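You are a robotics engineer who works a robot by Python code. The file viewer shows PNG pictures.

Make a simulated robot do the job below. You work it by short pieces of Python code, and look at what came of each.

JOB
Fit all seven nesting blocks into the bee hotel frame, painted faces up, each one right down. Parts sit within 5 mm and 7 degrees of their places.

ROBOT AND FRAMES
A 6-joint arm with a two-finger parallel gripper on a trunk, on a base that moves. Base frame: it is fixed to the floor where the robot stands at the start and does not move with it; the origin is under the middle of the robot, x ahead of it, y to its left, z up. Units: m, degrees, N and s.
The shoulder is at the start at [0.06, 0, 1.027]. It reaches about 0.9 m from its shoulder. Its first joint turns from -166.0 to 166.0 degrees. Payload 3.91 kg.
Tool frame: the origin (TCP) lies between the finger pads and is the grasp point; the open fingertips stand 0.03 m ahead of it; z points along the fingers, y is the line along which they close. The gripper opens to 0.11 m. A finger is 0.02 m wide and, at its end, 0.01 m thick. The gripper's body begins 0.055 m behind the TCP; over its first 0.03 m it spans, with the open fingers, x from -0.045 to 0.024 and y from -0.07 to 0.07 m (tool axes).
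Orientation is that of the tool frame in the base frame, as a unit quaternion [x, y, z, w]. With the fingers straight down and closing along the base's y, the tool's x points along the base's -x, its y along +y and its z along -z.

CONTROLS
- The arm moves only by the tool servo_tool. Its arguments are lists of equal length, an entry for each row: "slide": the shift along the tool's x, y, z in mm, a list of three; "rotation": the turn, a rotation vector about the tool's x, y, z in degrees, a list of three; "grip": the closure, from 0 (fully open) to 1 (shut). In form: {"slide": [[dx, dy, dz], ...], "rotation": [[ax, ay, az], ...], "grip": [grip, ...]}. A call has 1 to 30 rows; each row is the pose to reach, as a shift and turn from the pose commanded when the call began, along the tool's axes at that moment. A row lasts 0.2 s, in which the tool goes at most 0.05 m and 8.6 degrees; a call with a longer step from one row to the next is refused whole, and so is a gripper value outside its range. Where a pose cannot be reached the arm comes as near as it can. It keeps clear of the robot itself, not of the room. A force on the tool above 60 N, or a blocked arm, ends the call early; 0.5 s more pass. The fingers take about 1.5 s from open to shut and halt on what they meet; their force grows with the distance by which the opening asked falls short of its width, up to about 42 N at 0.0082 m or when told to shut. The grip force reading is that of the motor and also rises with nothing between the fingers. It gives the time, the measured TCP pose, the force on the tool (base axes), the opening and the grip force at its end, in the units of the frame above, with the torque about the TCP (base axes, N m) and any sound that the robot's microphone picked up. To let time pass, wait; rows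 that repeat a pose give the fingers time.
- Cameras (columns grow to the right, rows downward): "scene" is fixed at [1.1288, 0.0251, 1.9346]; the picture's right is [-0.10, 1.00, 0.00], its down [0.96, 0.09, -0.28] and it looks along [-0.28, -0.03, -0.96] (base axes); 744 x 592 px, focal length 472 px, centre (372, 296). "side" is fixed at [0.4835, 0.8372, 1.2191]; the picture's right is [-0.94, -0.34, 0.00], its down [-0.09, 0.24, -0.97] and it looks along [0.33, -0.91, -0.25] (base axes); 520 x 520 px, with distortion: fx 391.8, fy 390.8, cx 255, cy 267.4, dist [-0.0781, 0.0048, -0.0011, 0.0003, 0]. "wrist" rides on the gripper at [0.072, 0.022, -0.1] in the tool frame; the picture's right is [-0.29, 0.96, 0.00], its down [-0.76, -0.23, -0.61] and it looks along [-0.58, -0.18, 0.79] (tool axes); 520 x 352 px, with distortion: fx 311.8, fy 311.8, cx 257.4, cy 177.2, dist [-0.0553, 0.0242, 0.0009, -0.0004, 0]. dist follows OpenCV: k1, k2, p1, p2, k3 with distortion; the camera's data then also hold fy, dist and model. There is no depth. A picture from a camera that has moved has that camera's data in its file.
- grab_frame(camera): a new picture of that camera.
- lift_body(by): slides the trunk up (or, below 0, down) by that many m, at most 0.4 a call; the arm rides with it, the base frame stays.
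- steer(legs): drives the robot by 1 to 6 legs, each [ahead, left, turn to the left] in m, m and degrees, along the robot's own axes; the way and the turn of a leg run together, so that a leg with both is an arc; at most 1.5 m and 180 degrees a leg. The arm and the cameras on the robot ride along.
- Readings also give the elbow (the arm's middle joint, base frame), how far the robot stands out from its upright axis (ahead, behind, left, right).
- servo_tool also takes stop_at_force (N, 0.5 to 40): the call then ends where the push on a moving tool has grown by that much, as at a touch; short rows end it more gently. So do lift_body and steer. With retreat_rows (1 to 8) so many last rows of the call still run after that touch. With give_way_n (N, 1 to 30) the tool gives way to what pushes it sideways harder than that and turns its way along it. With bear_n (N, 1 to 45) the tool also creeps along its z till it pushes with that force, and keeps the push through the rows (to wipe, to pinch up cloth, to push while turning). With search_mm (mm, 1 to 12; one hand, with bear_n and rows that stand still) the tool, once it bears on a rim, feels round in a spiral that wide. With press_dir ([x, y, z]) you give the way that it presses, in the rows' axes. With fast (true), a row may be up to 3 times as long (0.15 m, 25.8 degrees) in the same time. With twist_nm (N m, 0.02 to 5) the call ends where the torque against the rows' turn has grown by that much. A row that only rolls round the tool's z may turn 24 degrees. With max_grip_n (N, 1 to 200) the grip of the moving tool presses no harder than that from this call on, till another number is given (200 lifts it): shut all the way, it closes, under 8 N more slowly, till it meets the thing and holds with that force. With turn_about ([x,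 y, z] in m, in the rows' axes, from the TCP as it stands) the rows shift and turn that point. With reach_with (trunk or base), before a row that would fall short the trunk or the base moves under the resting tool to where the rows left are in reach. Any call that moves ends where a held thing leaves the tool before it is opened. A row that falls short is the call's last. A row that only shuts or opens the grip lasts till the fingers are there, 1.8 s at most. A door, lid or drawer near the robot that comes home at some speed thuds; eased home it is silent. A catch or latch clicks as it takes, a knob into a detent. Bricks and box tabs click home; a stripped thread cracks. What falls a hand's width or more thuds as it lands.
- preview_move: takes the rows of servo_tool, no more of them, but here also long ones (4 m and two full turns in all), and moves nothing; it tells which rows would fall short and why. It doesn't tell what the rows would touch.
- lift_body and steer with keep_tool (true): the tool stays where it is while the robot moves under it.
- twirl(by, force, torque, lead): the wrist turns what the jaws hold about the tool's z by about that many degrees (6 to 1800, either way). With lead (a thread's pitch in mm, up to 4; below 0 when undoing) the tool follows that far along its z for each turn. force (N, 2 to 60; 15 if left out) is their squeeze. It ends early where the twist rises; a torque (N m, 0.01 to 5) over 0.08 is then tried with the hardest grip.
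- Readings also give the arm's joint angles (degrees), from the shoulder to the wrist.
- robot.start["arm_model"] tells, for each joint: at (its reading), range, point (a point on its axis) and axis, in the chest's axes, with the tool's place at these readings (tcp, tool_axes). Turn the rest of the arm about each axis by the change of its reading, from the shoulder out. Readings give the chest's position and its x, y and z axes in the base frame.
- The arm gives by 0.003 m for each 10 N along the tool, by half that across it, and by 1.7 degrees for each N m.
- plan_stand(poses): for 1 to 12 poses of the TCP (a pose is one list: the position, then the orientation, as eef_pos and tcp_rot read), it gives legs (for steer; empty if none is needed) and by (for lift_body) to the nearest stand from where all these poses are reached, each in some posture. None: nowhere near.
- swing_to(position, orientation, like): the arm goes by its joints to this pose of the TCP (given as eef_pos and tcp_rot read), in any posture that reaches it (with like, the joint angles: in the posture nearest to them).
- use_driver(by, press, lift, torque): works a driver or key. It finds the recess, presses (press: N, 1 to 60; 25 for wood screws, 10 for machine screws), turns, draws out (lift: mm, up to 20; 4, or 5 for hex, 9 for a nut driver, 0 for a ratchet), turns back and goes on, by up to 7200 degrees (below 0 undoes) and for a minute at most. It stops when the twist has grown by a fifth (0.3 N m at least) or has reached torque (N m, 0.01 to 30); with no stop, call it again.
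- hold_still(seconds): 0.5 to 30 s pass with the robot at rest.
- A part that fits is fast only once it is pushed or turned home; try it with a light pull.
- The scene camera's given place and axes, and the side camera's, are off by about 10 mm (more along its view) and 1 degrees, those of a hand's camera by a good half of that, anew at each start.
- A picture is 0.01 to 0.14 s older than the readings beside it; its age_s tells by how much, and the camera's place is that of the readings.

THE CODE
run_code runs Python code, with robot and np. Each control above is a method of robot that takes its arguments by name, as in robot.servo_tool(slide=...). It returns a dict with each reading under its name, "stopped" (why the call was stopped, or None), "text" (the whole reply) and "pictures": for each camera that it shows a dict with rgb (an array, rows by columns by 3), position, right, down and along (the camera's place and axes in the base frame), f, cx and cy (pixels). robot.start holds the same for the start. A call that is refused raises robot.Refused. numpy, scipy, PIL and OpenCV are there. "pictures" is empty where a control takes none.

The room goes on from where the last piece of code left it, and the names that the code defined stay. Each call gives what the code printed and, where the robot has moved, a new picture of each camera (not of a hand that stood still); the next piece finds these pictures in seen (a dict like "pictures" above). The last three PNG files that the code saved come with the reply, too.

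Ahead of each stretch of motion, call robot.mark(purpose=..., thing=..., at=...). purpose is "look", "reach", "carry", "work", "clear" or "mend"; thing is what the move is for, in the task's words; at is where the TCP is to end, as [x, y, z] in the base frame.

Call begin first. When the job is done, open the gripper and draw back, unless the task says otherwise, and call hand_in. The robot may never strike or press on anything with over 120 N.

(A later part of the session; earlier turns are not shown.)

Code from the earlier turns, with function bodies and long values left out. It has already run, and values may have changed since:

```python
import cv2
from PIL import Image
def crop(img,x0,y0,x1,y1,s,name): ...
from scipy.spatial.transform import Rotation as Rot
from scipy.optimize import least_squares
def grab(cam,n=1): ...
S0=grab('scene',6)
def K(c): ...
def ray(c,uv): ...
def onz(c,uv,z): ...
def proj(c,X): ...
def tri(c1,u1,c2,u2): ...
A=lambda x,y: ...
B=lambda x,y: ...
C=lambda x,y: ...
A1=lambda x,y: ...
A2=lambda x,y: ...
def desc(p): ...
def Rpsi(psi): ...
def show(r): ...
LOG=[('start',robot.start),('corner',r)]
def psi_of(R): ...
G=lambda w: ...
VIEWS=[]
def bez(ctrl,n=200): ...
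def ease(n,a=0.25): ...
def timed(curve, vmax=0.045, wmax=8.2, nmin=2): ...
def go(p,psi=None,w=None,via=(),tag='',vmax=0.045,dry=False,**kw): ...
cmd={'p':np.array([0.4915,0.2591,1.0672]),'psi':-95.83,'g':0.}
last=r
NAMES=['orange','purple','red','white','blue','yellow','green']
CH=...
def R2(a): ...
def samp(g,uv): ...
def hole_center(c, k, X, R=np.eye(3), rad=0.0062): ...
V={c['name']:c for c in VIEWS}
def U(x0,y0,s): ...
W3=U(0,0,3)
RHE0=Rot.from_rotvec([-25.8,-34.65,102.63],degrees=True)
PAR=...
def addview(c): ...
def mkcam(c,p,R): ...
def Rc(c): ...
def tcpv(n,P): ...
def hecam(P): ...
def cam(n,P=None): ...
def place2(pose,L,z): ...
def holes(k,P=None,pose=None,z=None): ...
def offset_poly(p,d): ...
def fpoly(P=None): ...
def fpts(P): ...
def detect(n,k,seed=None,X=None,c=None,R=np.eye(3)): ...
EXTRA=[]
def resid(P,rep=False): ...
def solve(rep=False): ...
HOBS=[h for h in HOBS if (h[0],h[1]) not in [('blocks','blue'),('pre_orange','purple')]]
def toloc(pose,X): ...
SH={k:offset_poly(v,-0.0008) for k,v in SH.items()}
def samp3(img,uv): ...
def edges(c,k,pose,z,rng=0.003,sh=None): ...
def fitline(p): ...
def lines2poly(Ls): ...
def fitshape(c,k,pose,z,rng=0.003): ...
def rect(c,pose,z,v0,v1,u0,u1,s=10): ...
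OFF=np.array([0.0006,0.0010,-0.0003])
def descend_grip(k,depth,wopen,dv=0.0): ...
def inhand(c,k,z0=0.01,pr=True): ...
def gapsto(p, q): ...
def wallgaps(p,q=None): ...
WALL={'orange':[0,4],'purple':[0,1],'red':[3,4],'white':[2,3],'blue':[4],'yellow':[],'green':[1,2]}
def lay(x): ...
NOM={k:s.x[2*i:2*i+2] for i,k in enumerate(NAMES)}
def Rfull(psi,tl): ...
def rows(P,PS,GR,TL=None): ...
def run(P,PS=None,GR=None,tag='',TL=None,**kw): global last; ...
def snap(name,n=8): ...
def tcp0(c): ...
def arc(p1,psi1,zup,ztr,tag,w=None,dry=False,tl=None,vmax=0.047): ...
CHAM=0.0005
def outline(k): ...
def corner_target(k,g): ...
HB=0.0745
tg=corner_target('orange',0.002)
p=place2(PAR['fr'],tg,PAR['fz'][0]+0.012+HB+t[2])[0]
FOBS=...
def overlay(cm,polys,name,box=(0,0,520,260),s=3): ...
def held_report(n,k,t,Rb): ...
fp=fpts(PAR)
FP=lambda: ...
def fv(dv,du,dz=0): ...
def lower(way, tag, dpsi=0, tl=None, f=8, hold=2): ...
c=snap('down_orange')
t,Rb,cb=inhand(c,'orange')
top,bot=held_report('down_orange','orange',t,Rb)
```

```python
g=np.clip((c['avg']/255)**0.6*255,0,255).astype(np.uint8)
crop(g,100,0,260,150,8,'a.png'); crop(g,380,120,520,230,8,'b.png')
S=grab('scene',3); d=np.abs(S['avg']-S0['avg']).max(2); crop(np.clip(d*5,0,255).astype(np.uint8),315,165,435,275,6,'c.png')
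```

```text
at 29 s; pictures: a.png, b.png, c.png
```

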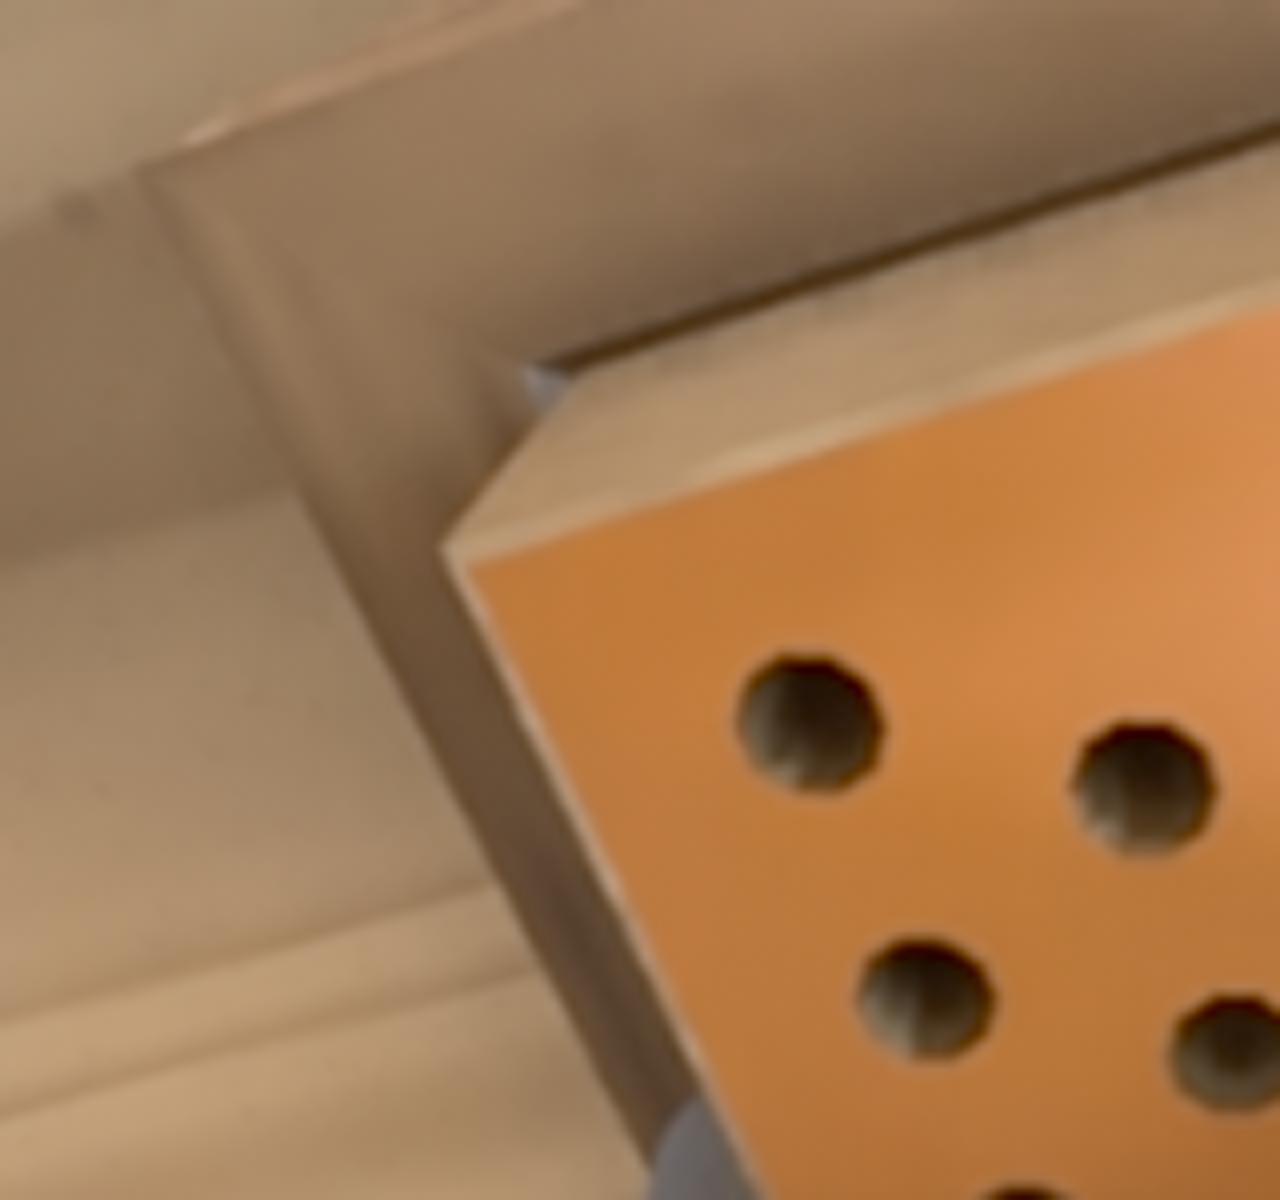

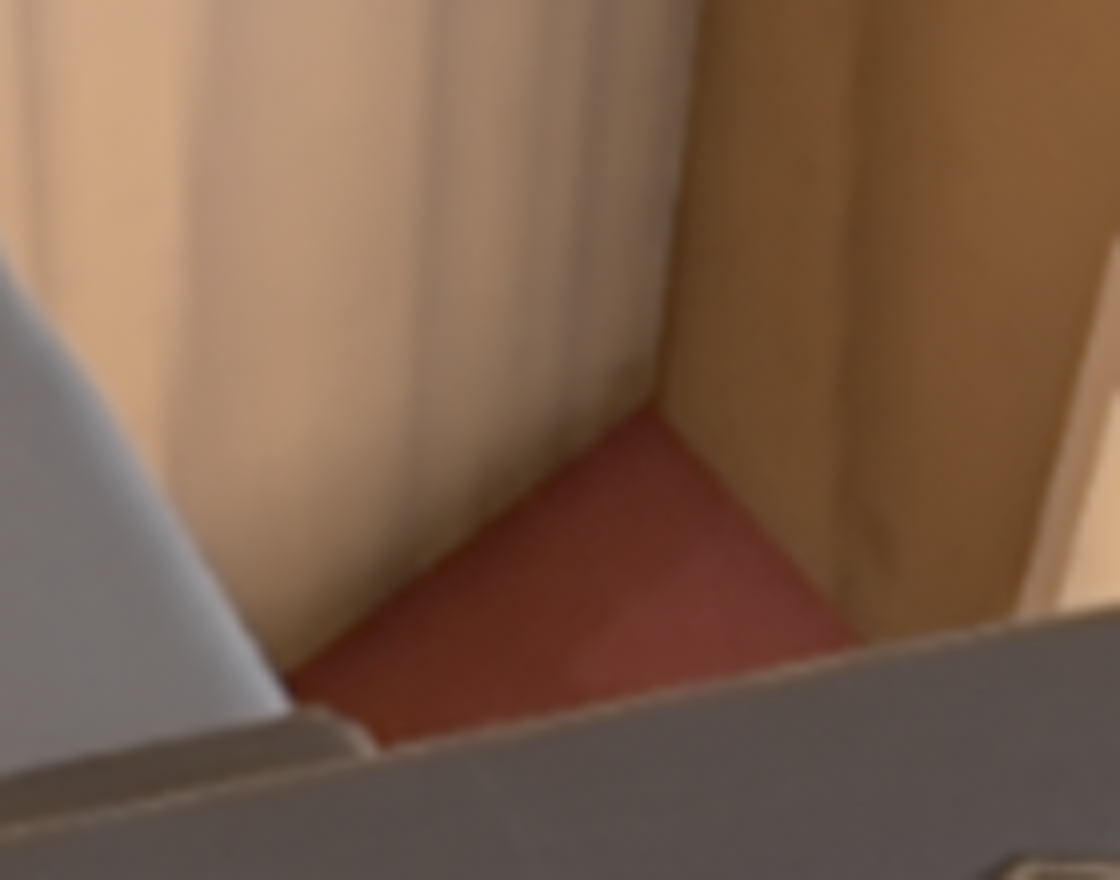

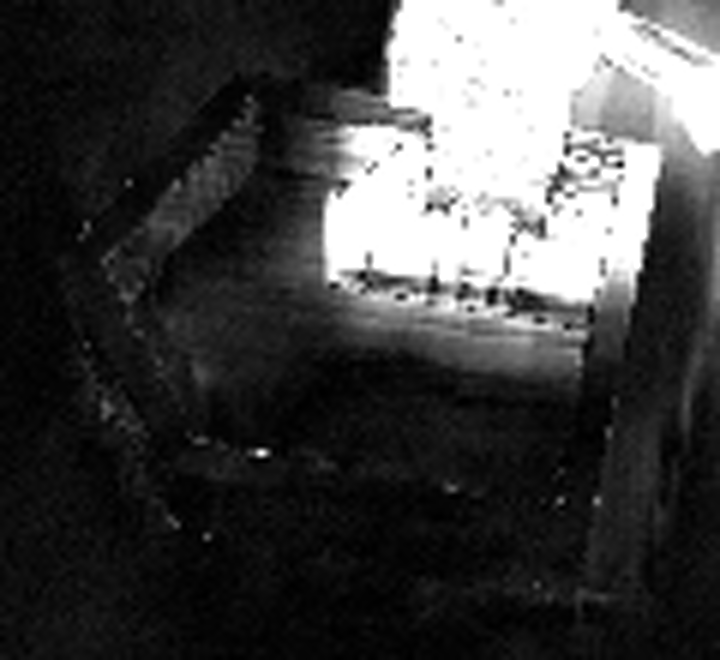

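```python
a8=U(100,0,8); b8=U(380,120,8)
FOBS+=[('down_orange','ot',0,a8(132,168)),('down_orange','ct',0,a8(520,361)),('down_orange','ib',3,b8(652,402))]
LOBS=[('down_orange','ot',0,a8(295,490)),('down_orange','ot',0,a8(645,1170)),('down_orange','ib',3,b8(700,5)),('down_orange','it',3,b8(1018,605)),('down_orange','ct',3,b8(1057,600)),('down_orange','it',4,a8(1270,146)),('down_orange','it',4,a8(600,371)),('hov_orange','ib',3,W3(1284,10)),('hov_orange','ot',3,W3(1494,10))]
def fl(P,cs,add):
    fp=fpts(P)
    for n,t_,i,uv in LOBS:
        cm=cs[n]; a,b=fp[t_][i],fp[t_][(i+1)%5]; nn=np.cross(a-cm['position'],b-cm['position']); nn/=np.linalg.norm(nn)
        add((n,'line',t_,i),np.array([ray(cm,uv)[0]@nn*cm['f']]),0.4)
EXTRA.append(fl)
sd=solve()
for k in ['he','fr','fs','fz','fw','v_frame','v_hov_orange','v_down_orange']: print(k,PAR[k])
top,bot=held_report('hov_orange','orange',t,Rb)
top,bot=held_report('down_orange','orange',t,Rb)
print(onz(cb,[a8(438,546)],-0.0006)*1000)
```

```text
cost 54.63547922142545 560
he [-0.003  -0.0051  0.005  -0.0046  0.0013 -0.0071]
fr [  0.5564   0.0877 -95.9817]
fs [0.1504 0.1549 0.1476 0.0831 0.2005]
fz [0.8695 0.8201]
fw [0.0155 0.0016]
v_frame [-0.0001  0.0003  0.0003 -0.0001  0.0001  0.0002]
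v_hov_orange [ 0.     -0.0007 -0.0003 -0.0001  0.0001 -0.0002]
v_down_orange [-0.0002 -0.0005  0.0007 -0.0004 -0.0003 -0.0001]
tcp [0.5776 0.0345 0.9658] -cmd [ 0.0408 -0.3762 -0.3411] yaw rel 0.06713787363662505 lean(v,u) [-0.0717 -0.0713]
origin top [[50.7503 26.5944]] bot z 0.881841212661578 wall gaps bottom [ 1.7 59.5 86.3 98.6  4.5]
tcp [0.5774 0.0389 0.9061] -cmd [ 0.5858 -0.268   0.4659] yaw rel -0.04586412184160338 lean(v,u) [-0.317  -0.0398]
origin top [[46.4266 25.9177]] bot z 0.8221494316534569 wall gaps bottom [ 1.1 62.5 89.9 99.3  0.5]
[[-46.7004 -25.2606  -0.6   ]]
at 29 s; pictures: none, as the robot has not moved
```

```python
CHAM=0.0007
p0=cmd['p'].copy()
r=run([p0+fv(.3,-.6,-1),p0+fv(.3,-.6,-2.2),p0+fv(.3,-.6,-2.2),p0+fv(.3,-.6,-2.2)],tag='seat orange')
```

```text
seat orange t 29.4 stop None pos [0.5749, 0.0394, 0.9045] err mm [-1.3  0.4  1.1] rot err [-0.26 -0.23 -0.07] F [-0.6, -3.9, 0.3] T [-0.07, -0.06, -0.07] w 0.0495 41.8 q [19.4, 57.7, 0.0, 71.8, 0.4, 50.3, -19.4] chest [0.8079, 0.58, 1.1272] {'mean force': [0.14, -3.91, 0.28]}
at 29 s; pictures: scene, wrist, side
```

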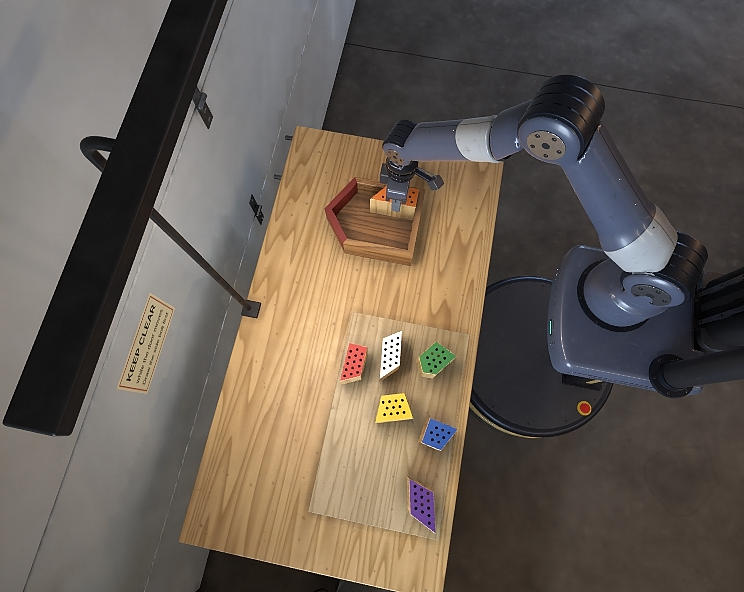

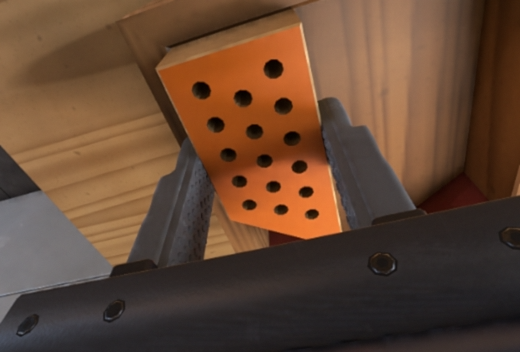

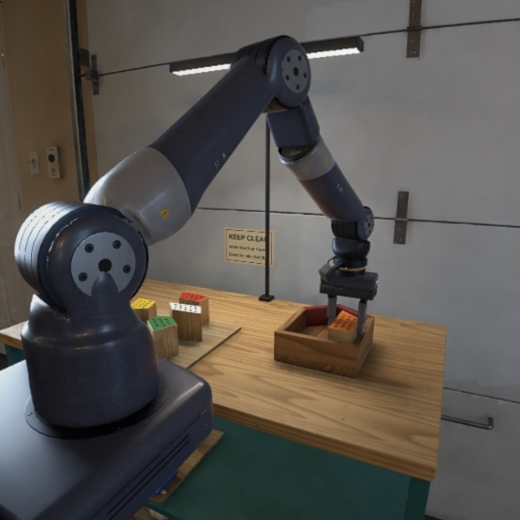

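```python
p0=cmd['p'].copy()
r=run([p0+fv(.3,0,-1),p0+fv(.3,0,-2.4),p0+fv(.3,0,-2.4),p0+fv(.3,0,-2.4)],tag='seat orange',stop_at_force=10)
c=snap('seat_orange'); t,Rb,cb=inhand(c,'orange')
```

```text
seat orange t 30.4 stop None pos [0.5747, 0.0392, 0.9042] err mm [-1.4  0.5  3.2] rot err [-0.18 -0.32 -0.07] F [0.5, -3.6, 6.0] T [0.1, -0.1, -0.07] w 0.0495 42.2 q [19.4, 57.9, 0.0, 71.5, 0.4, 50.7, -19.5] chest [0.8081, 0.5804, 1.1273] {'mean force': [1.31, -3.08, 6.17]}
in hand orange 10 pos mm [-0.26 -0.11  9.66] rot [ 0.04 -0.01  0.04] rms 0.068
at 30 s; pictures: scene, wrist, side
```

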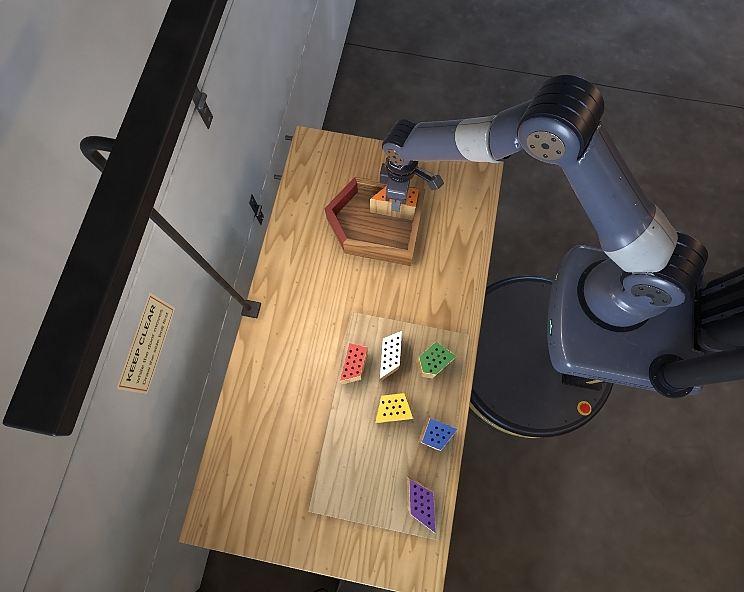

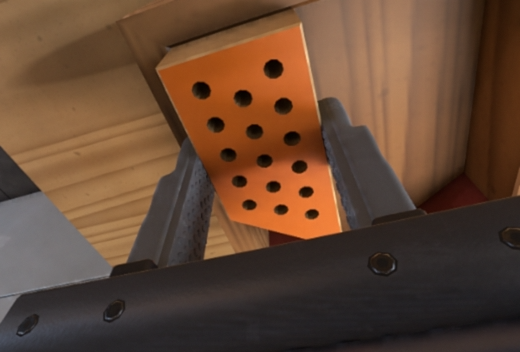

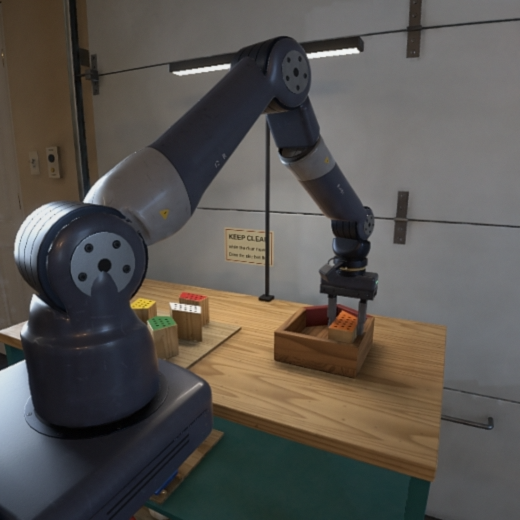

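```python
ZS=0.8948
def release(k,w,dz=0.002):
    p=cmd['p']+[0,0,dz]
    robot.mark(purpose='clear',thing=k+' nesting block',at=[float(a) for a in p])
    if dz: return run([p,p],GR=[cmd['g'],G(w)],tag='release '+k)
    return run([p],GR=[G(w)],tag='release '+k)
def to_block(k,psi,w,zup=0.94,dry=False,dv=-0.010):
    p=place2(PAR['b_'+k],[dv,0],0.96)[0]-OFF
    if not dry: robot.mark(purpose='reach',thing=k+' nesting block',at=[float(PAR['b_'+k][0]),float(PAR['b_'+k][1]),0.894])
    return arc(p,psi,zup,0.985,'to '+k,w=w,dry=dry)
release('orange',0.068)
to_block('purple',-173.6,0.070)
c=snap('pre_purple'); addview(c)
for k in NAMES[1:]:
    X=holes(k)
    if ((X-cam('pre_purple')['position'])@cam('pre_purple')['R'])[:,2].min()>0.05:
        I,uv=detect('pre_purple',k); print(k,len(I))
        if len(I)>1: HOBS.append(('pre_purple',k,I,uv))
sd=solve()
for k in ['he','fr','b_purple','v_pre_purple','ztop']: print(k,PAR[k])
s,n=fitshape(cam('pre_purple'),'purple',PAR['b_purple'],PAR['ztop'][0],0.0025); print(np.round(s*1000,1).tolist(),n)
crop(c['rgb'],0,0,520,352,3,'a.png')
```

```text
release orange t 31.1 stop None pos [0.5773, 0.0393, 0.9036] err mm [1.2 0.6 0.6] rot err [ 0.09  0.24 -0.07] F [0.0, -0.1, -0.5] T [-0.01, -0.01, 0.01] w 0.0674 0.0 q [19.2, 57.7, 0.0, 72.0, -0.2, 50.2, -18.9] chest [0.8078, 0.5804, 1.1271] {}
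to purple t 35.4 stop None pos [1.2744, 0.1441, 0.9618] err mm [-0.1  1.1  1.5] rot err [0.34 0.13 0.25] F [-0.1, 1.1, 0.4] T [0.0, 0.0, 0.02] w 0.0704 0.0 q [-57.1, 61.6, 0.0, 51.5, 0.3, 67.0, 134.5] chest [0.8104, 0.5805, 1.1269] {}
purple 13
red 0
white 0
blue 0
yellow 0
green 0
cost 57.98341774503426 592
he [-0.0028 -0.0049  0.0048 -0.0041  0.0013 -0.0061]
fr [  0.5563   0.0879 -96.0414]
b_purple [   1.265     0.1422 -173.6666]
v_pre_purple [ 0.0001  0.0007  0.0001  0.0002  0.     -0.0001]
ztop [0.8832]
[[49.1, 24.2], [22.6, -24.3], [-53.8, -24.2], [-17.8, 24.1]] [45, 67, 51, 57]
at 35 s; pictures: scene, wrist, side, a.png
```

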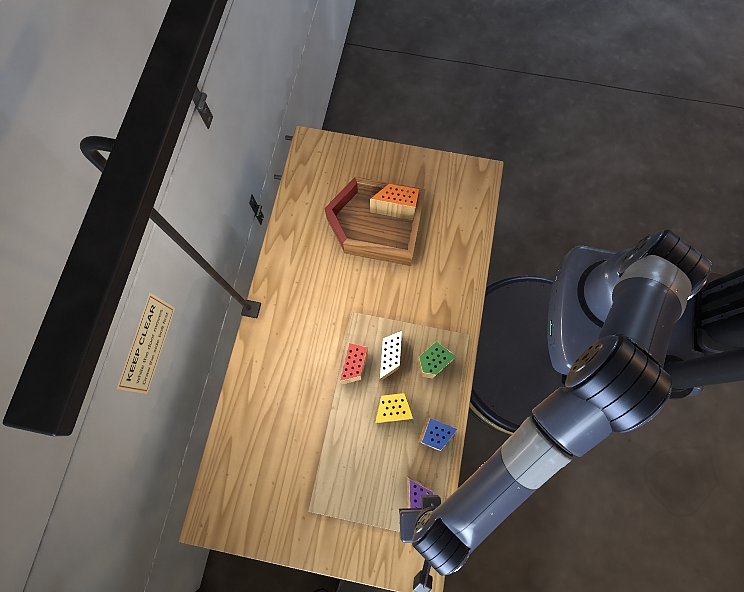

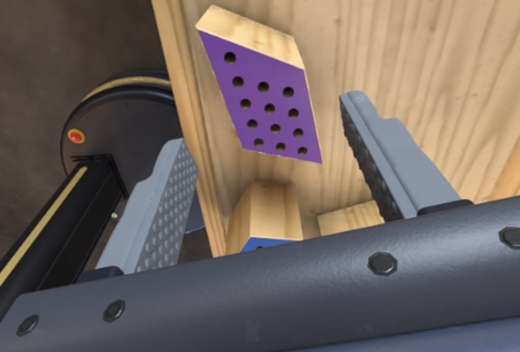

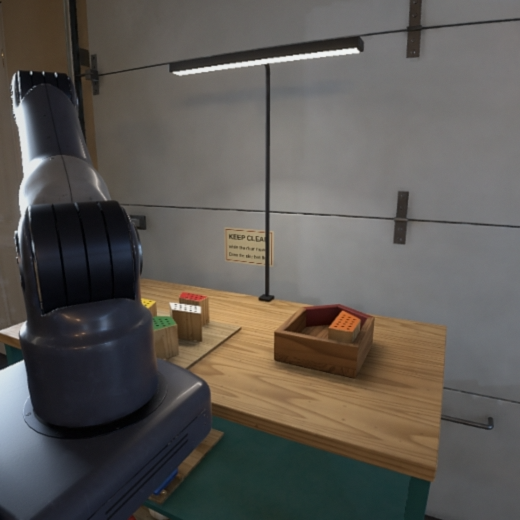

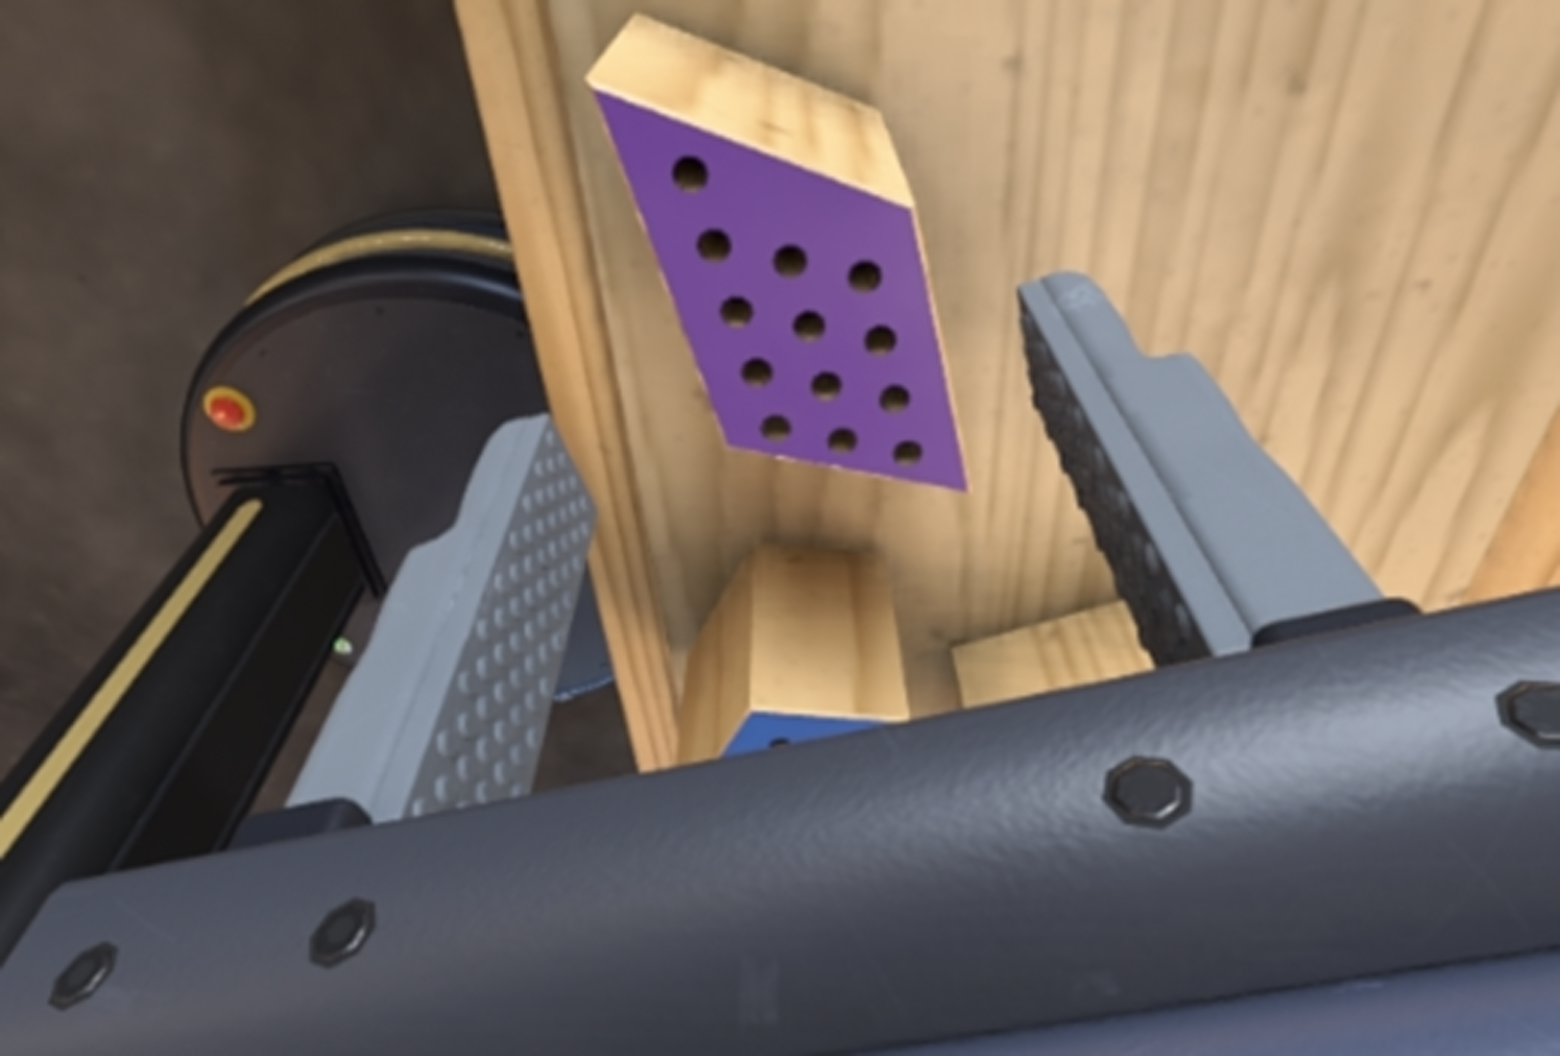

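```python
SH['purple']=s
PAR['zs']=np.array([ZS]); QOBS=[]
def wpose(q,P=None):
    P=P or PAR; f=P['fr']; return np.r_[place2(f,q[:2],0)[0,:2],f[2]+q[2]]
def fq(P,cs,add):
    for n,k,I,uv in QOBS: add((n,'placed',k),proj(cs[n],holes(k,P,wpose(P['q_'+k],P),P['zs'][0])[I])-uv,0.15 if n=='scene' else 0.2)
    add('zs',(P['zs']-ZS)*1000,0.5)
EXTRA.append(fq)
def scenecam(n=4):
    S=grab('scene',n); cm=cam('scene'); cm['avg']=S['avg']; cm['rgb']=S['rgb']; return cm
def placed_fit(cm,n,k,q0):
    q=np.array(q0,float)
    for it in range(2):
        I,uv=detect(n,k,X=holes(k,PAR,wpose(q),PAR['zs'][0]),c=cm)
        if len(I)<2: return None
        s=least_squares(lambda q:(proj(cm,holes(k,PAR,wpose(q),PAR['zs'][0])[I])-uv).ravel(),q,x_scale='jac'); q=s.x
    o=place2(q,outline(k),0)[:,:2]
    print(n,k,len(I),'q',np.round(q*[1000,1000,1],2),'rms',round(np.sqrt(np.mean(s.fun**2)),3),'walls',np.round(wallgaps(o)*1000,1))
    return q,I,uv
cm=scenecam(); q,I,uv=placed_fit(cm,'scene','orange',[.0466,.0253,0]); PAR['q_orange']=q; QOBS.append(('scene','orange',I,uv))
r=descend_grip('purple',0.020,0.066)
c=snap('grip_purple'); t,Rb,cb=inhand(c,'purple')
s,n=fitshape(cb,'purple',np.zeros(3),0,0.002); print(np.round(s*1000,2).tolist(),n)
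for g_ in (0,0.0005,0.0015):
    tg=corner_target('purple',g_); print(tg,gapsto(outline('purple')+tg,place2(q,outline('orange'),0)[:,:2]))
```

```text
scene orange 16 q [47.33 24.7   0.02] rms 0.051 walls [ -0.4  61.3  89.8 100.4   0.8]
grip purple t 37.6 stop None pos [1.2663, 0.1437, 0.8939] err mm [1.9 2.5 0.4] rot err [-0.01  0.11 -0.15] F [1.0, -0.3, 1.3] T [-0.01, -0.02, -0.01] w 0.0495 42.0 q [-56.6, 67.1, 0.0, 53.7, -0.1, 59.1, 134.6] chest [0.8105, 0.5804, 1.1269] {'mean force': [0.29, -0.4, 0.16]}
in hand purple 13 pos mm [-0.75 -0.09 10.04] rot [ 0.01  0.3  -0.14] rms 0.055
[[49.17, 24.19], [22.74, -24.22], [-53.95, -24.31], [-17.76, 24.01]] [46, 67, 51, 57]
[0.1318 0.0251] 0.0010121299095837452
[0.1315 0.0256] 0.00047658169096121864
[0.131  0.0266] -0.0005945147462838603
at 38 s; pictures: scene, wrist, side
```

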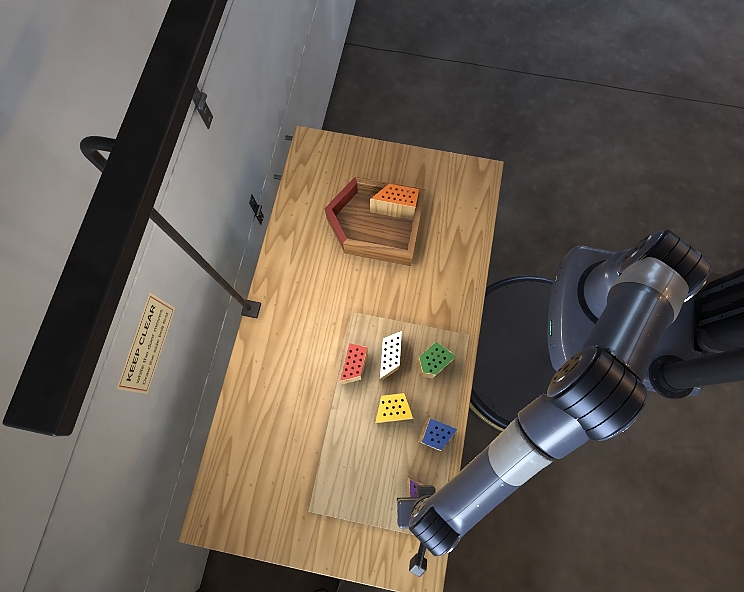

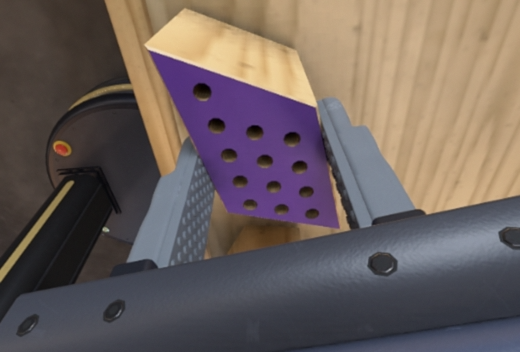

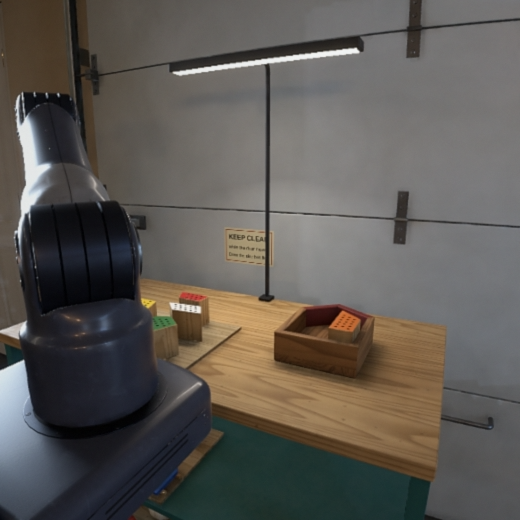

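```python
def carry(k,tg,t,zbot=0.903,dry=False,tl=None,psi=None):
    p=place2(PAR['fr'],np.array(tg)+[t[0],-t[1]],zbot+HB+t[2])[0]
    if not dry: robot.mark(purpose='carry',thing=k+' nesting block',at=[float(p[0]),float(p[1]),float(ZS+t[2])])
    return arc(p-np.array([0.0002,-0.0003,0]),PAR['fr'][2] if psi is None else psi,cmd['p'][2]+0.080,max(p[2]+0.02,cmd['p'][2]+0.11),'carry '+k,dry=dry,tl=tl)
r=carry('purple',[0.1325,0.026],t)
c=snap('hov_purple'); addview(c); t,Rb,cb=inhand(c,'purple')
o=placed_fit(cam('hov_purple'),'hov_purple','orange',PAR['q_orange'])
if o: QOBS.append(('hov_purple','orange',o[1],o[2]))
top,bot=held_report('hov_purple','purple',t,Rb)
overlay(cam('hov_purple'),FP()+[(bot,(255,0,255))],'a.png')
def gam(c): return np.clip((c['avg']/255)**0.7*255,0,255).astype(np.uint8)
crop(gam(c),0,0,520,260,3,'b.png')
```

```text
carry purple t 42.1 stop None pos [0.5689, -0.045, 0.989] err mm [0.7 0.6 1.5] rot err [ 0.01  0.16 -0.12] F [-0.1, 0.1, -1.7] T [0.0, -0.03, -0.01] w 0.0495 41.6 q [16.6, 60.9, 0.0, 47.8, -0.2, 71.2, -16.2] chest [0.8069, 0.5801, 1.1269] {}
in hand purple 7 pos mm [-0.84 -0.1  10.02] rot [-0.11  0.5  -0.07] rms 0.043
tcp [ 0.5689 -0.0449  0.9885] -cmd [0.6547 0.7174 0.9349] yaw rel -0.0444189808272597 lean(v,u) [0.4957 0.1055]
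origin top [[131.5402  26.2928]] bot z 0.9039568469816465 wall gaps bottom [ 1.1  1.4 35.  99.4 75.7]
at 42 s; pictures: scene, wrist, side, a.png, b.png
```

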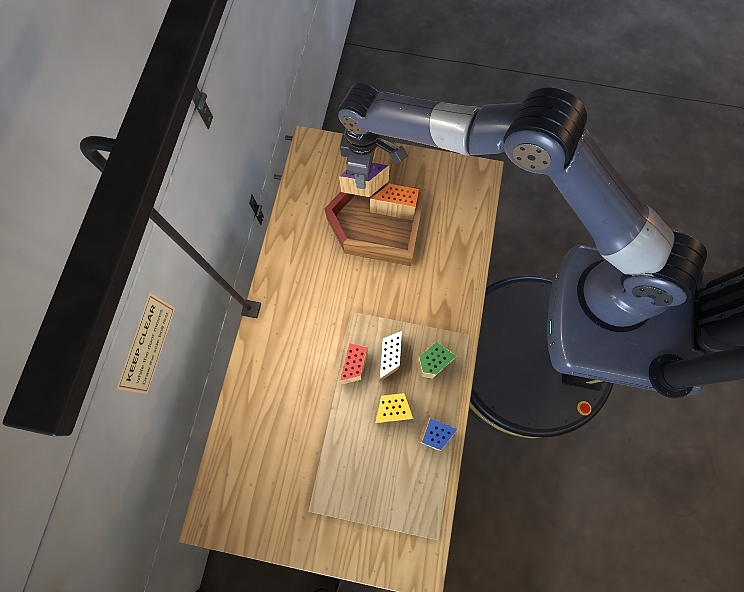

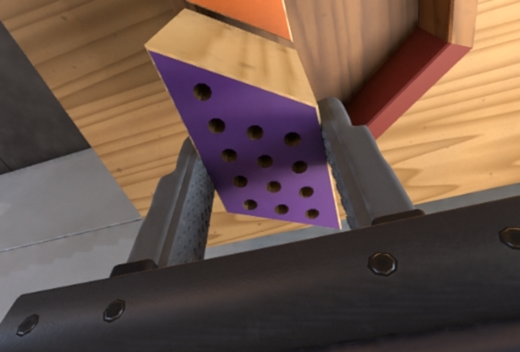

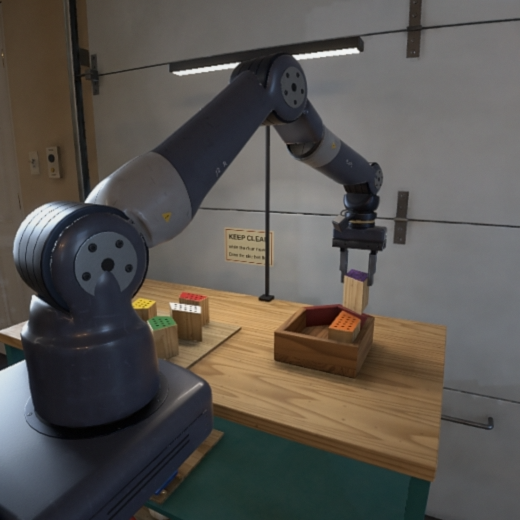

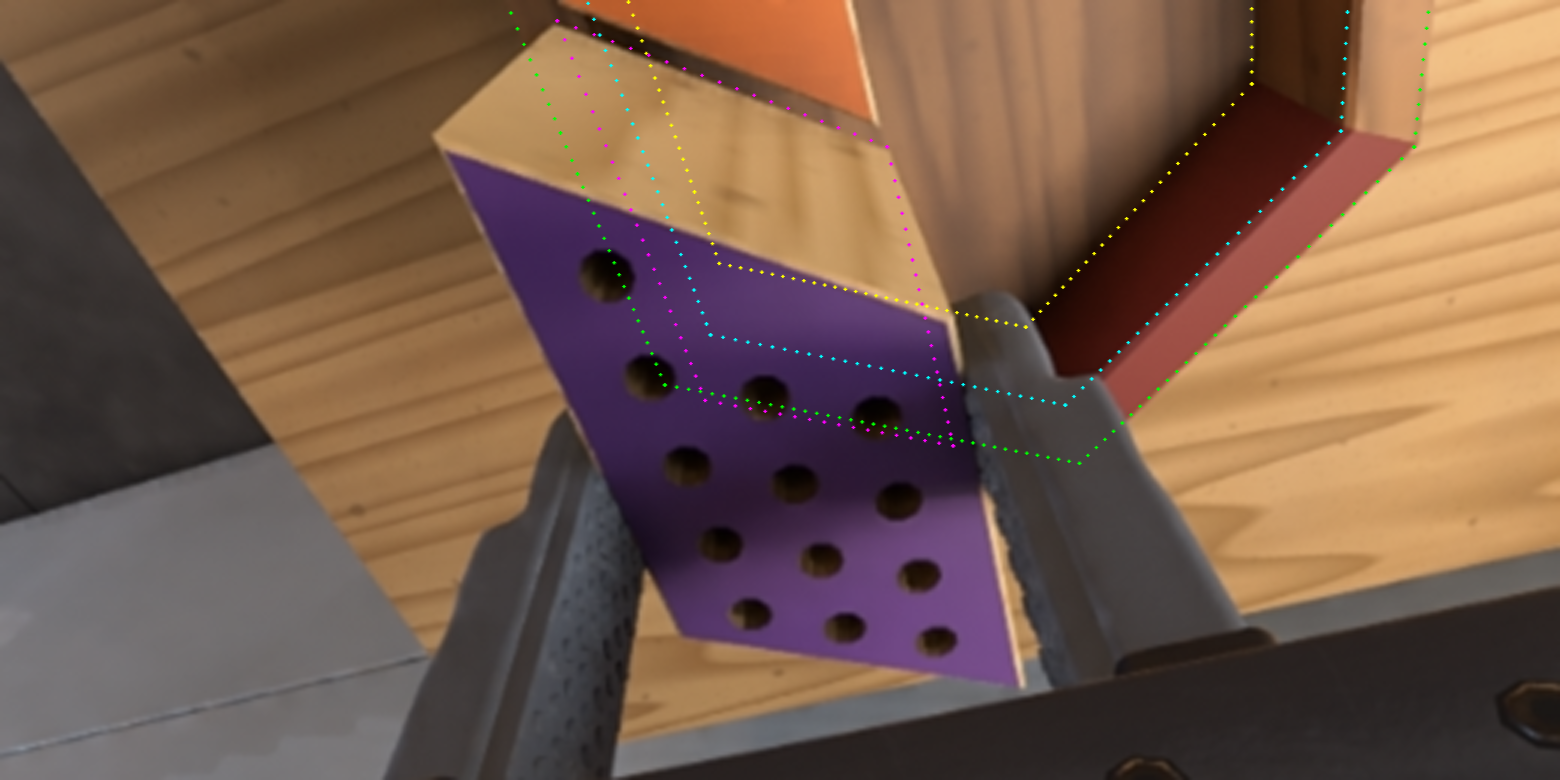

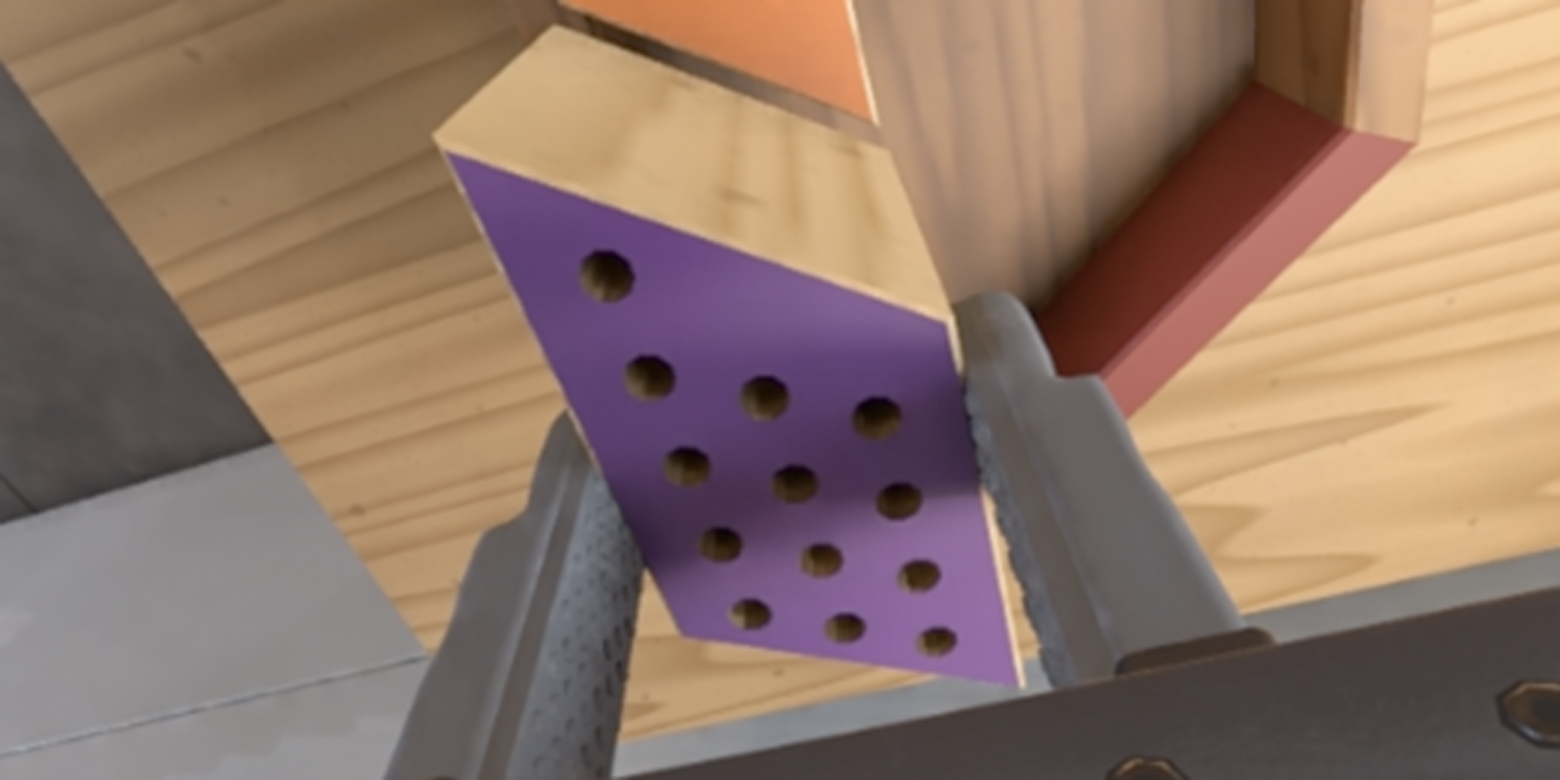

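```python
def hole_center(c,k,X,R=np.eye(3),rad=0.0058):
    g=(c['avg']@np.array(CH[k],float)).astype(np.float32); H,W=g.shape
    t=np.arange(-0.00575,0.00576,0.00025); gx,gy=np.meshgrid(t,t); rr_=np.hypot(gx,gy); X=np.array(X,float); sc=W>600
    ring=(rr_>(0.0047 if sc else 0.0041))&(rr_<(rad if sc else 0.0052))
    for it in range(7):
        uv=proj(c,X+gx.reshape(-1,1)*R[:,0]+gy.reshape(-1,1)*R[:,1])
        if uv[:,0].min()<0 or uv[:,1].min()<0 or uv[:,0].max()>W-1 or uv[:,1].max()>H-1: return None
        v=cv2.remap(g,uv[:,0].reshape(gx.shape).astype(np.float32),uv[:,1].reshape(gx.shape).astype(np.float32),cv2.INTER_CUBIC)
        hi=np.median(v[ring]); lo=np.percentile(v[rr_<rad],10)
        if hi-lo<12: return None
        bg=hi*np.ones_like(v)
        if it>=4 and not sc:
            Am=np.c_[np.ones(ring.sum()),gx[ring],gy[ring]]; co=np.linalg.lstsq(Am,v[ring],rcond=None)[0]; bg=np.maximum(co[0]+co[1]*gx+co[2]*gy,lo+5)
        a=np.clip(((bg-v)/(bg-lo)-0.2)/0.4,0,1)*(rr_<(0.0055 if (it<4 or sc) else 0.0044))
        if a.sum()<1: return None
        d=np.array([(a*gx).sum(),(a*gy).sum()])/a.sum(); X=X+d[0]*R[:,0]+d[1]*R[:,1]
    return proj(c,X)[0],np.std((v-bg)[ring])/(hi-lo),np.sqrt(a.sum()/np.pi)*.25,X
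t,Rb,cb=inhand(c,'purple')
EOBS=[]
def fe(P,cs,add):
    for n,k,i,d in EOBS:
        cm=cs[n]; X=place2(wpose(P['q_'+k],P),SH[k],P['zs'][0]); nn=np.cross(X[i]-cm['position'],X[(i+1)%len(X)]-cm['position']); nn/=np.linalg.norm(nn)
        add((n,'edge',k,i),(d@cm['R'].T)@nn*cm['f'],0.3)
EXTRA.append(fe)
def add_edges(n,k,which,frac={}):
    cm=cam(n); wp=wpose(PAR['q_'+k]); E=edges(cm,k,wp,PAR['zs'][0],0.003)
    for i in which:
        e=E[i]
        if i in frac:
            a,b=SH[k][i],SH[k][(i+1)%len(SH[k])]; s=(e-a)@(b-a)/((b-a)@(b-a)); e=e[(s>frac[i][0])&(s<frac[i][1])]
        if len(e)<8: print('few',k,i); continue
        nn,d=fitline(e); ends=e[[1,-2]]; ends=ends-(ends@nn-d)[:,None]*nn
        dd=(place2(wp,ends,PAR['zs'][0])-cm['position'])@cm['R']; dd/=np.linalg.norm(dd,axis=1)[:,None]
        a,b=SH[k][i],SH[k][(i+1)%len(SH[k])]; n0=np.array([-(b-a)[1],(b-a)[0]])/np.linalg.norm(b-a)
        print('edge',k,i,len(e),'off mm',np.round((ends-a)@n0*1000,2),'sd',round(np.std(e@nn-d)*1000,2)); EOBS.append((n,k,i,dd))
add_edges('hov_purple','orange',[0,1])
n='hov_purple'
FOBS+=[(n,'ib',3,W3(1255,83)),(n,'it',3,W3(1344,127)),(n,'ct',3,W3(1355,130)),(n,'ot',3,W3(1416,143))]
LOBS+=[(n,'ot',2,W3(1128,417)),(n,'ib',2,W3(1040,318))]
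EXTRA.append(lambda P,cs,add: add('orange at corner',(P['q_orange'][:2]-[.0467,.0253])*1000,0.3))
sd=solve()
for k in ['he','fr','fs','fz','zs','q_orange','v_hov_purple']: print(k,PAR[k])
def placed_outline(k): return place2(PAR['q_'+k],outline(k),0)[:,:2]
def report(n,k,t,Rb):
    top,bot=held_report(n,k,t,Rb); b=toloc(PAR['fr'],bot); tp=toloc(PAR['fr'],top)
    print('bottom origin',(b-outline(k)).mean(0)*1000,{j:(round(gapsto(b,placed_outline(j))*1000,1),round(gapsto(tp,placed_outline(j))*1000,1)) for j in NAMES if 'q_'+j in PAR and j!=k})
    return top,bot
top,bot=report(n,'purple',t,Rb)
print((proj(cam(n),bot)+.5)*3-.5)
```

```text
in hand purple 12 pos mm [-0.86 -0.1  10.09] rot [-0.15  0.42 -0.08] rms 0.063
edge orange 0 16 off mm [0.44 0.33] sd 0.11
edge orange 1 50 off mm [-1.13 -1.19] sd 0.04
cost 68.66051468514368 647
he [-0.003  -0.0049  0.0047 -0.004   0.0017 -0.0057]
fr [  0.5563   0.0879 -96.0548]
fs [0.1505 0.1547 0.1474 0.0834 0.2007]
fz [0.8699 0.8207]
zs [0.8948]
q_orange [ 0.0467  0.025  -0.16  ]
v_hov_purple [-0.0004 -0.0003 -0.0001  0.0003  0.0005 -0.0003]
tcp [ 0.5685 -0.0452  0.9883] -cmd [0.2541 0.401  0.8041] yaw rel -0.029497956976953787 lean(v,u) [0.4201 0.0943]
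origin top [[131.9641  25.9881]] bot z 0.9037568657978257 wall gaps bottom [ 0.8  0.7 35.1 99.8 76.2]
bottom origin [131.4177  25.8655] {'orange': (np.float64(0.8), np.float64(1.1))}
[[953.1201 445.418 ]
 [705.2795 400.0384]
 [557.4812  20.663 ]
 [887.0297 146.3205]]
at 42 s; pictures: none, as the robot has not moved
```

```python
r=lower([(0,0,-15),(-0.5,0,-30),(-0.5,-0.5,-75),(-0.5,-0.6,-84.3)],'lower purple',f=10)
c=snap('down_purple'); t,Rb,cb=inhand(c,'purple'); print('top z',r['eef_pos'][2]-t[2])
```

```text
lower purple t 46.4 stop None pos [0.568, -0.0446, 0.9061] err mm [0.3 0.4 2.9] rot err [-0.08  0.09 -0.12] F [-0.5, 0.3, 5.0] T [-0.02, -0.17, -0.01] w 0.0495 41.8 q [16.7, 68.1, 0.0, 49.0, 0.0, 62.7, -16.3] chest [0.807, 0.5805, 1.127] {'mean force': [0.1, 0.51, 3.95]}
in hand purple 11 pos mm [-0.96 -0.11 10.05] rot [-0.11  0.39 -0.07] rms 0.059
top z 0.8960467943923898
at 46 s; pictures: scene, wrist, side
```

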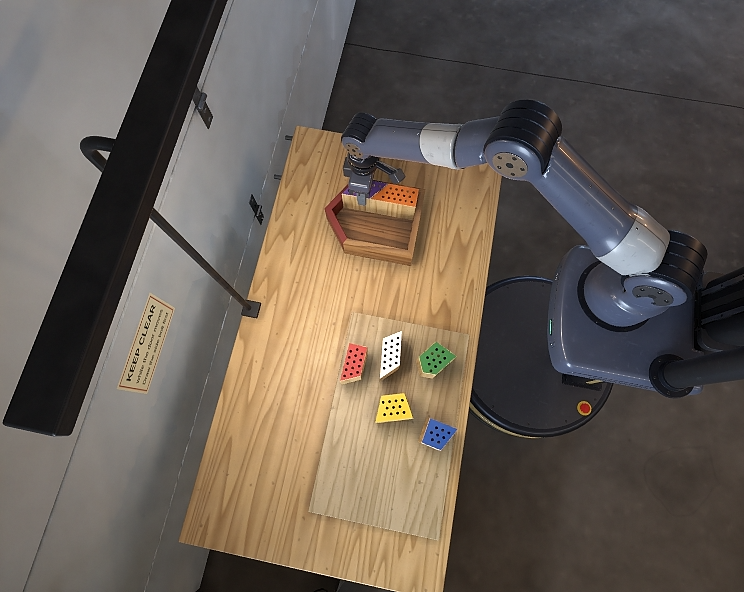

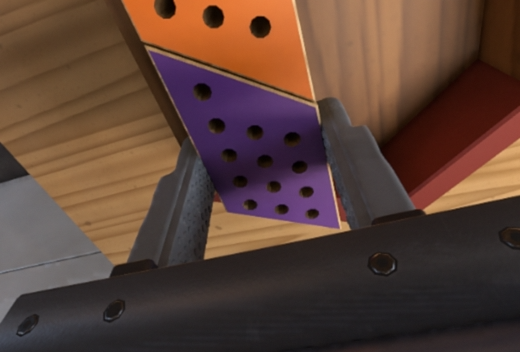

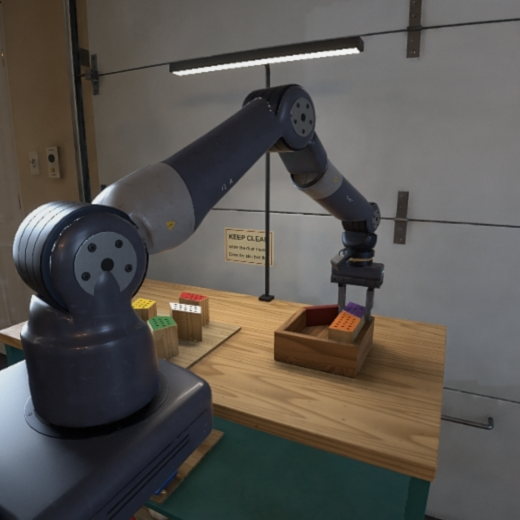

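```python
addview(c); o=placed_fit(cam('down_purple'),'down_purple','orange',PAR['q_orange']); top,bot=report('down_purple','purple',t,Rb)
del V['down_purple'],PAR['v_down_purple']
release('purple',0.064,0.0015)
to_block('red',-7.7,0.064)
def pre(k,left):
    n='pre_'+k; c=snap(n); addview(c); cm=cam(n)
    for j in left:
        if ((holes(j)-cm['position'])@cm['R'])[:,2].min()>0.05:
            I,uv=detect(n,j); print(j,len(I),end='; ')
            if len(I)>1: HOBS.append((n,j,I,uv))
    solve()
    for j in ['fr','b_'+k,'v_'+n,'ztop']: print(j,PAR[j])
    print('tcp-cmd',(tcpv(n,PAR)[0]-cmd['p'])*1000)
    s,m=fitshape(cam(n),k,PAR['b_'+k],PAR['ztop'][0],0.0025); print(np.round(s*1000,1).tolist(),m); return s
def add_placed(k,q0):
    cm=scenecam()
    for j in NAMES:
        if 'q_'+j in PAR and j!=k: placed_fit(cm,'scene',j,PAR['q_'+j])
    q,I,uv=placed_fit(cm,'scene',k,q0); PAR['q_'+k]=q; QOBS.append(('scene',k,I,uv))
add_placed('purple',[.1315,.0253,0])
s=pre('red',NAMES[2:])
```

```text
tcp [ 0.5681 -0.0444  0.9052] -cmd [0.4054 0.6051 1.9149] yaw rel -0.013869027000140477 lean(v,u) [ 0.3182 -0.0054]
origin top [[131.3549  25.5345]] bot z 0.8206002261474217 wall gaps bottom [  0.5   0.9  35.7 100.1  75.8]
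bottom origin [130.9412  25.5416] {'orange': (np.float64(0.6), np.float64(0.9))}
release purple t 47.2 stop None pos [0.5665, -0.0459, 0.9035] err mm [-1.2 -0.9 -1.2] rot err [ 0.09  0.08 -0.12] F [-0.6, 0.7, -0.3] T [-0.01, 0.0, -0.03] w 0.0645 0.0 q [16.7, 68.2, 0.0, 49.0, 0.0, 62.7, -16.4] chest [0.8069, 0.5801, 1.1269] {}
to red t 50.4 stop None pos [0.9786, -0.0259, 0.9604] err mm [1.7 0.3 0.1] rot err [ 0.11 -0.12 -0.1 ] F [0.5, 1.3, -0.9] T [0.0, 0.02, 0.0] w 0.0645 0.1 q [-23.5, 57.4, 0.0, 60.3, 0.2, 62.2, -64.7] chest [0.8106, 0.5798, 1.1267] {}
scene orange 16 q [46.79 25.08 -0.04] rms 0.044 walls [ -0.   61.8  90.2 100.1   0.2]
scene purple 11 q [131.46  24.93  -0.12] rms 0.118 walls [ -0.2   0.2  35.7 100.8  76.2]
red 14; white 6; blue 0; yellow 7; green 0; cost 78.48577495612876 729
fr [  0.5563   0.088  -96.0536]
b_red [ 0.9875 -0.0266 -7.8073]
v_pre_red [-0.0006  0.     -0.0004 -0.0004  0.0002  0.0001]
ztop [0.8835]
tcp-cmd [ 0.7879  0.503  -0.401 ]
[[-37.6, -20.3], [-37.7, 20.4], [27.1, 20.4], [47.6, -20.2]] [31, 55, 36, 76]
at 50 s; pictures: scene, wrist, side
```

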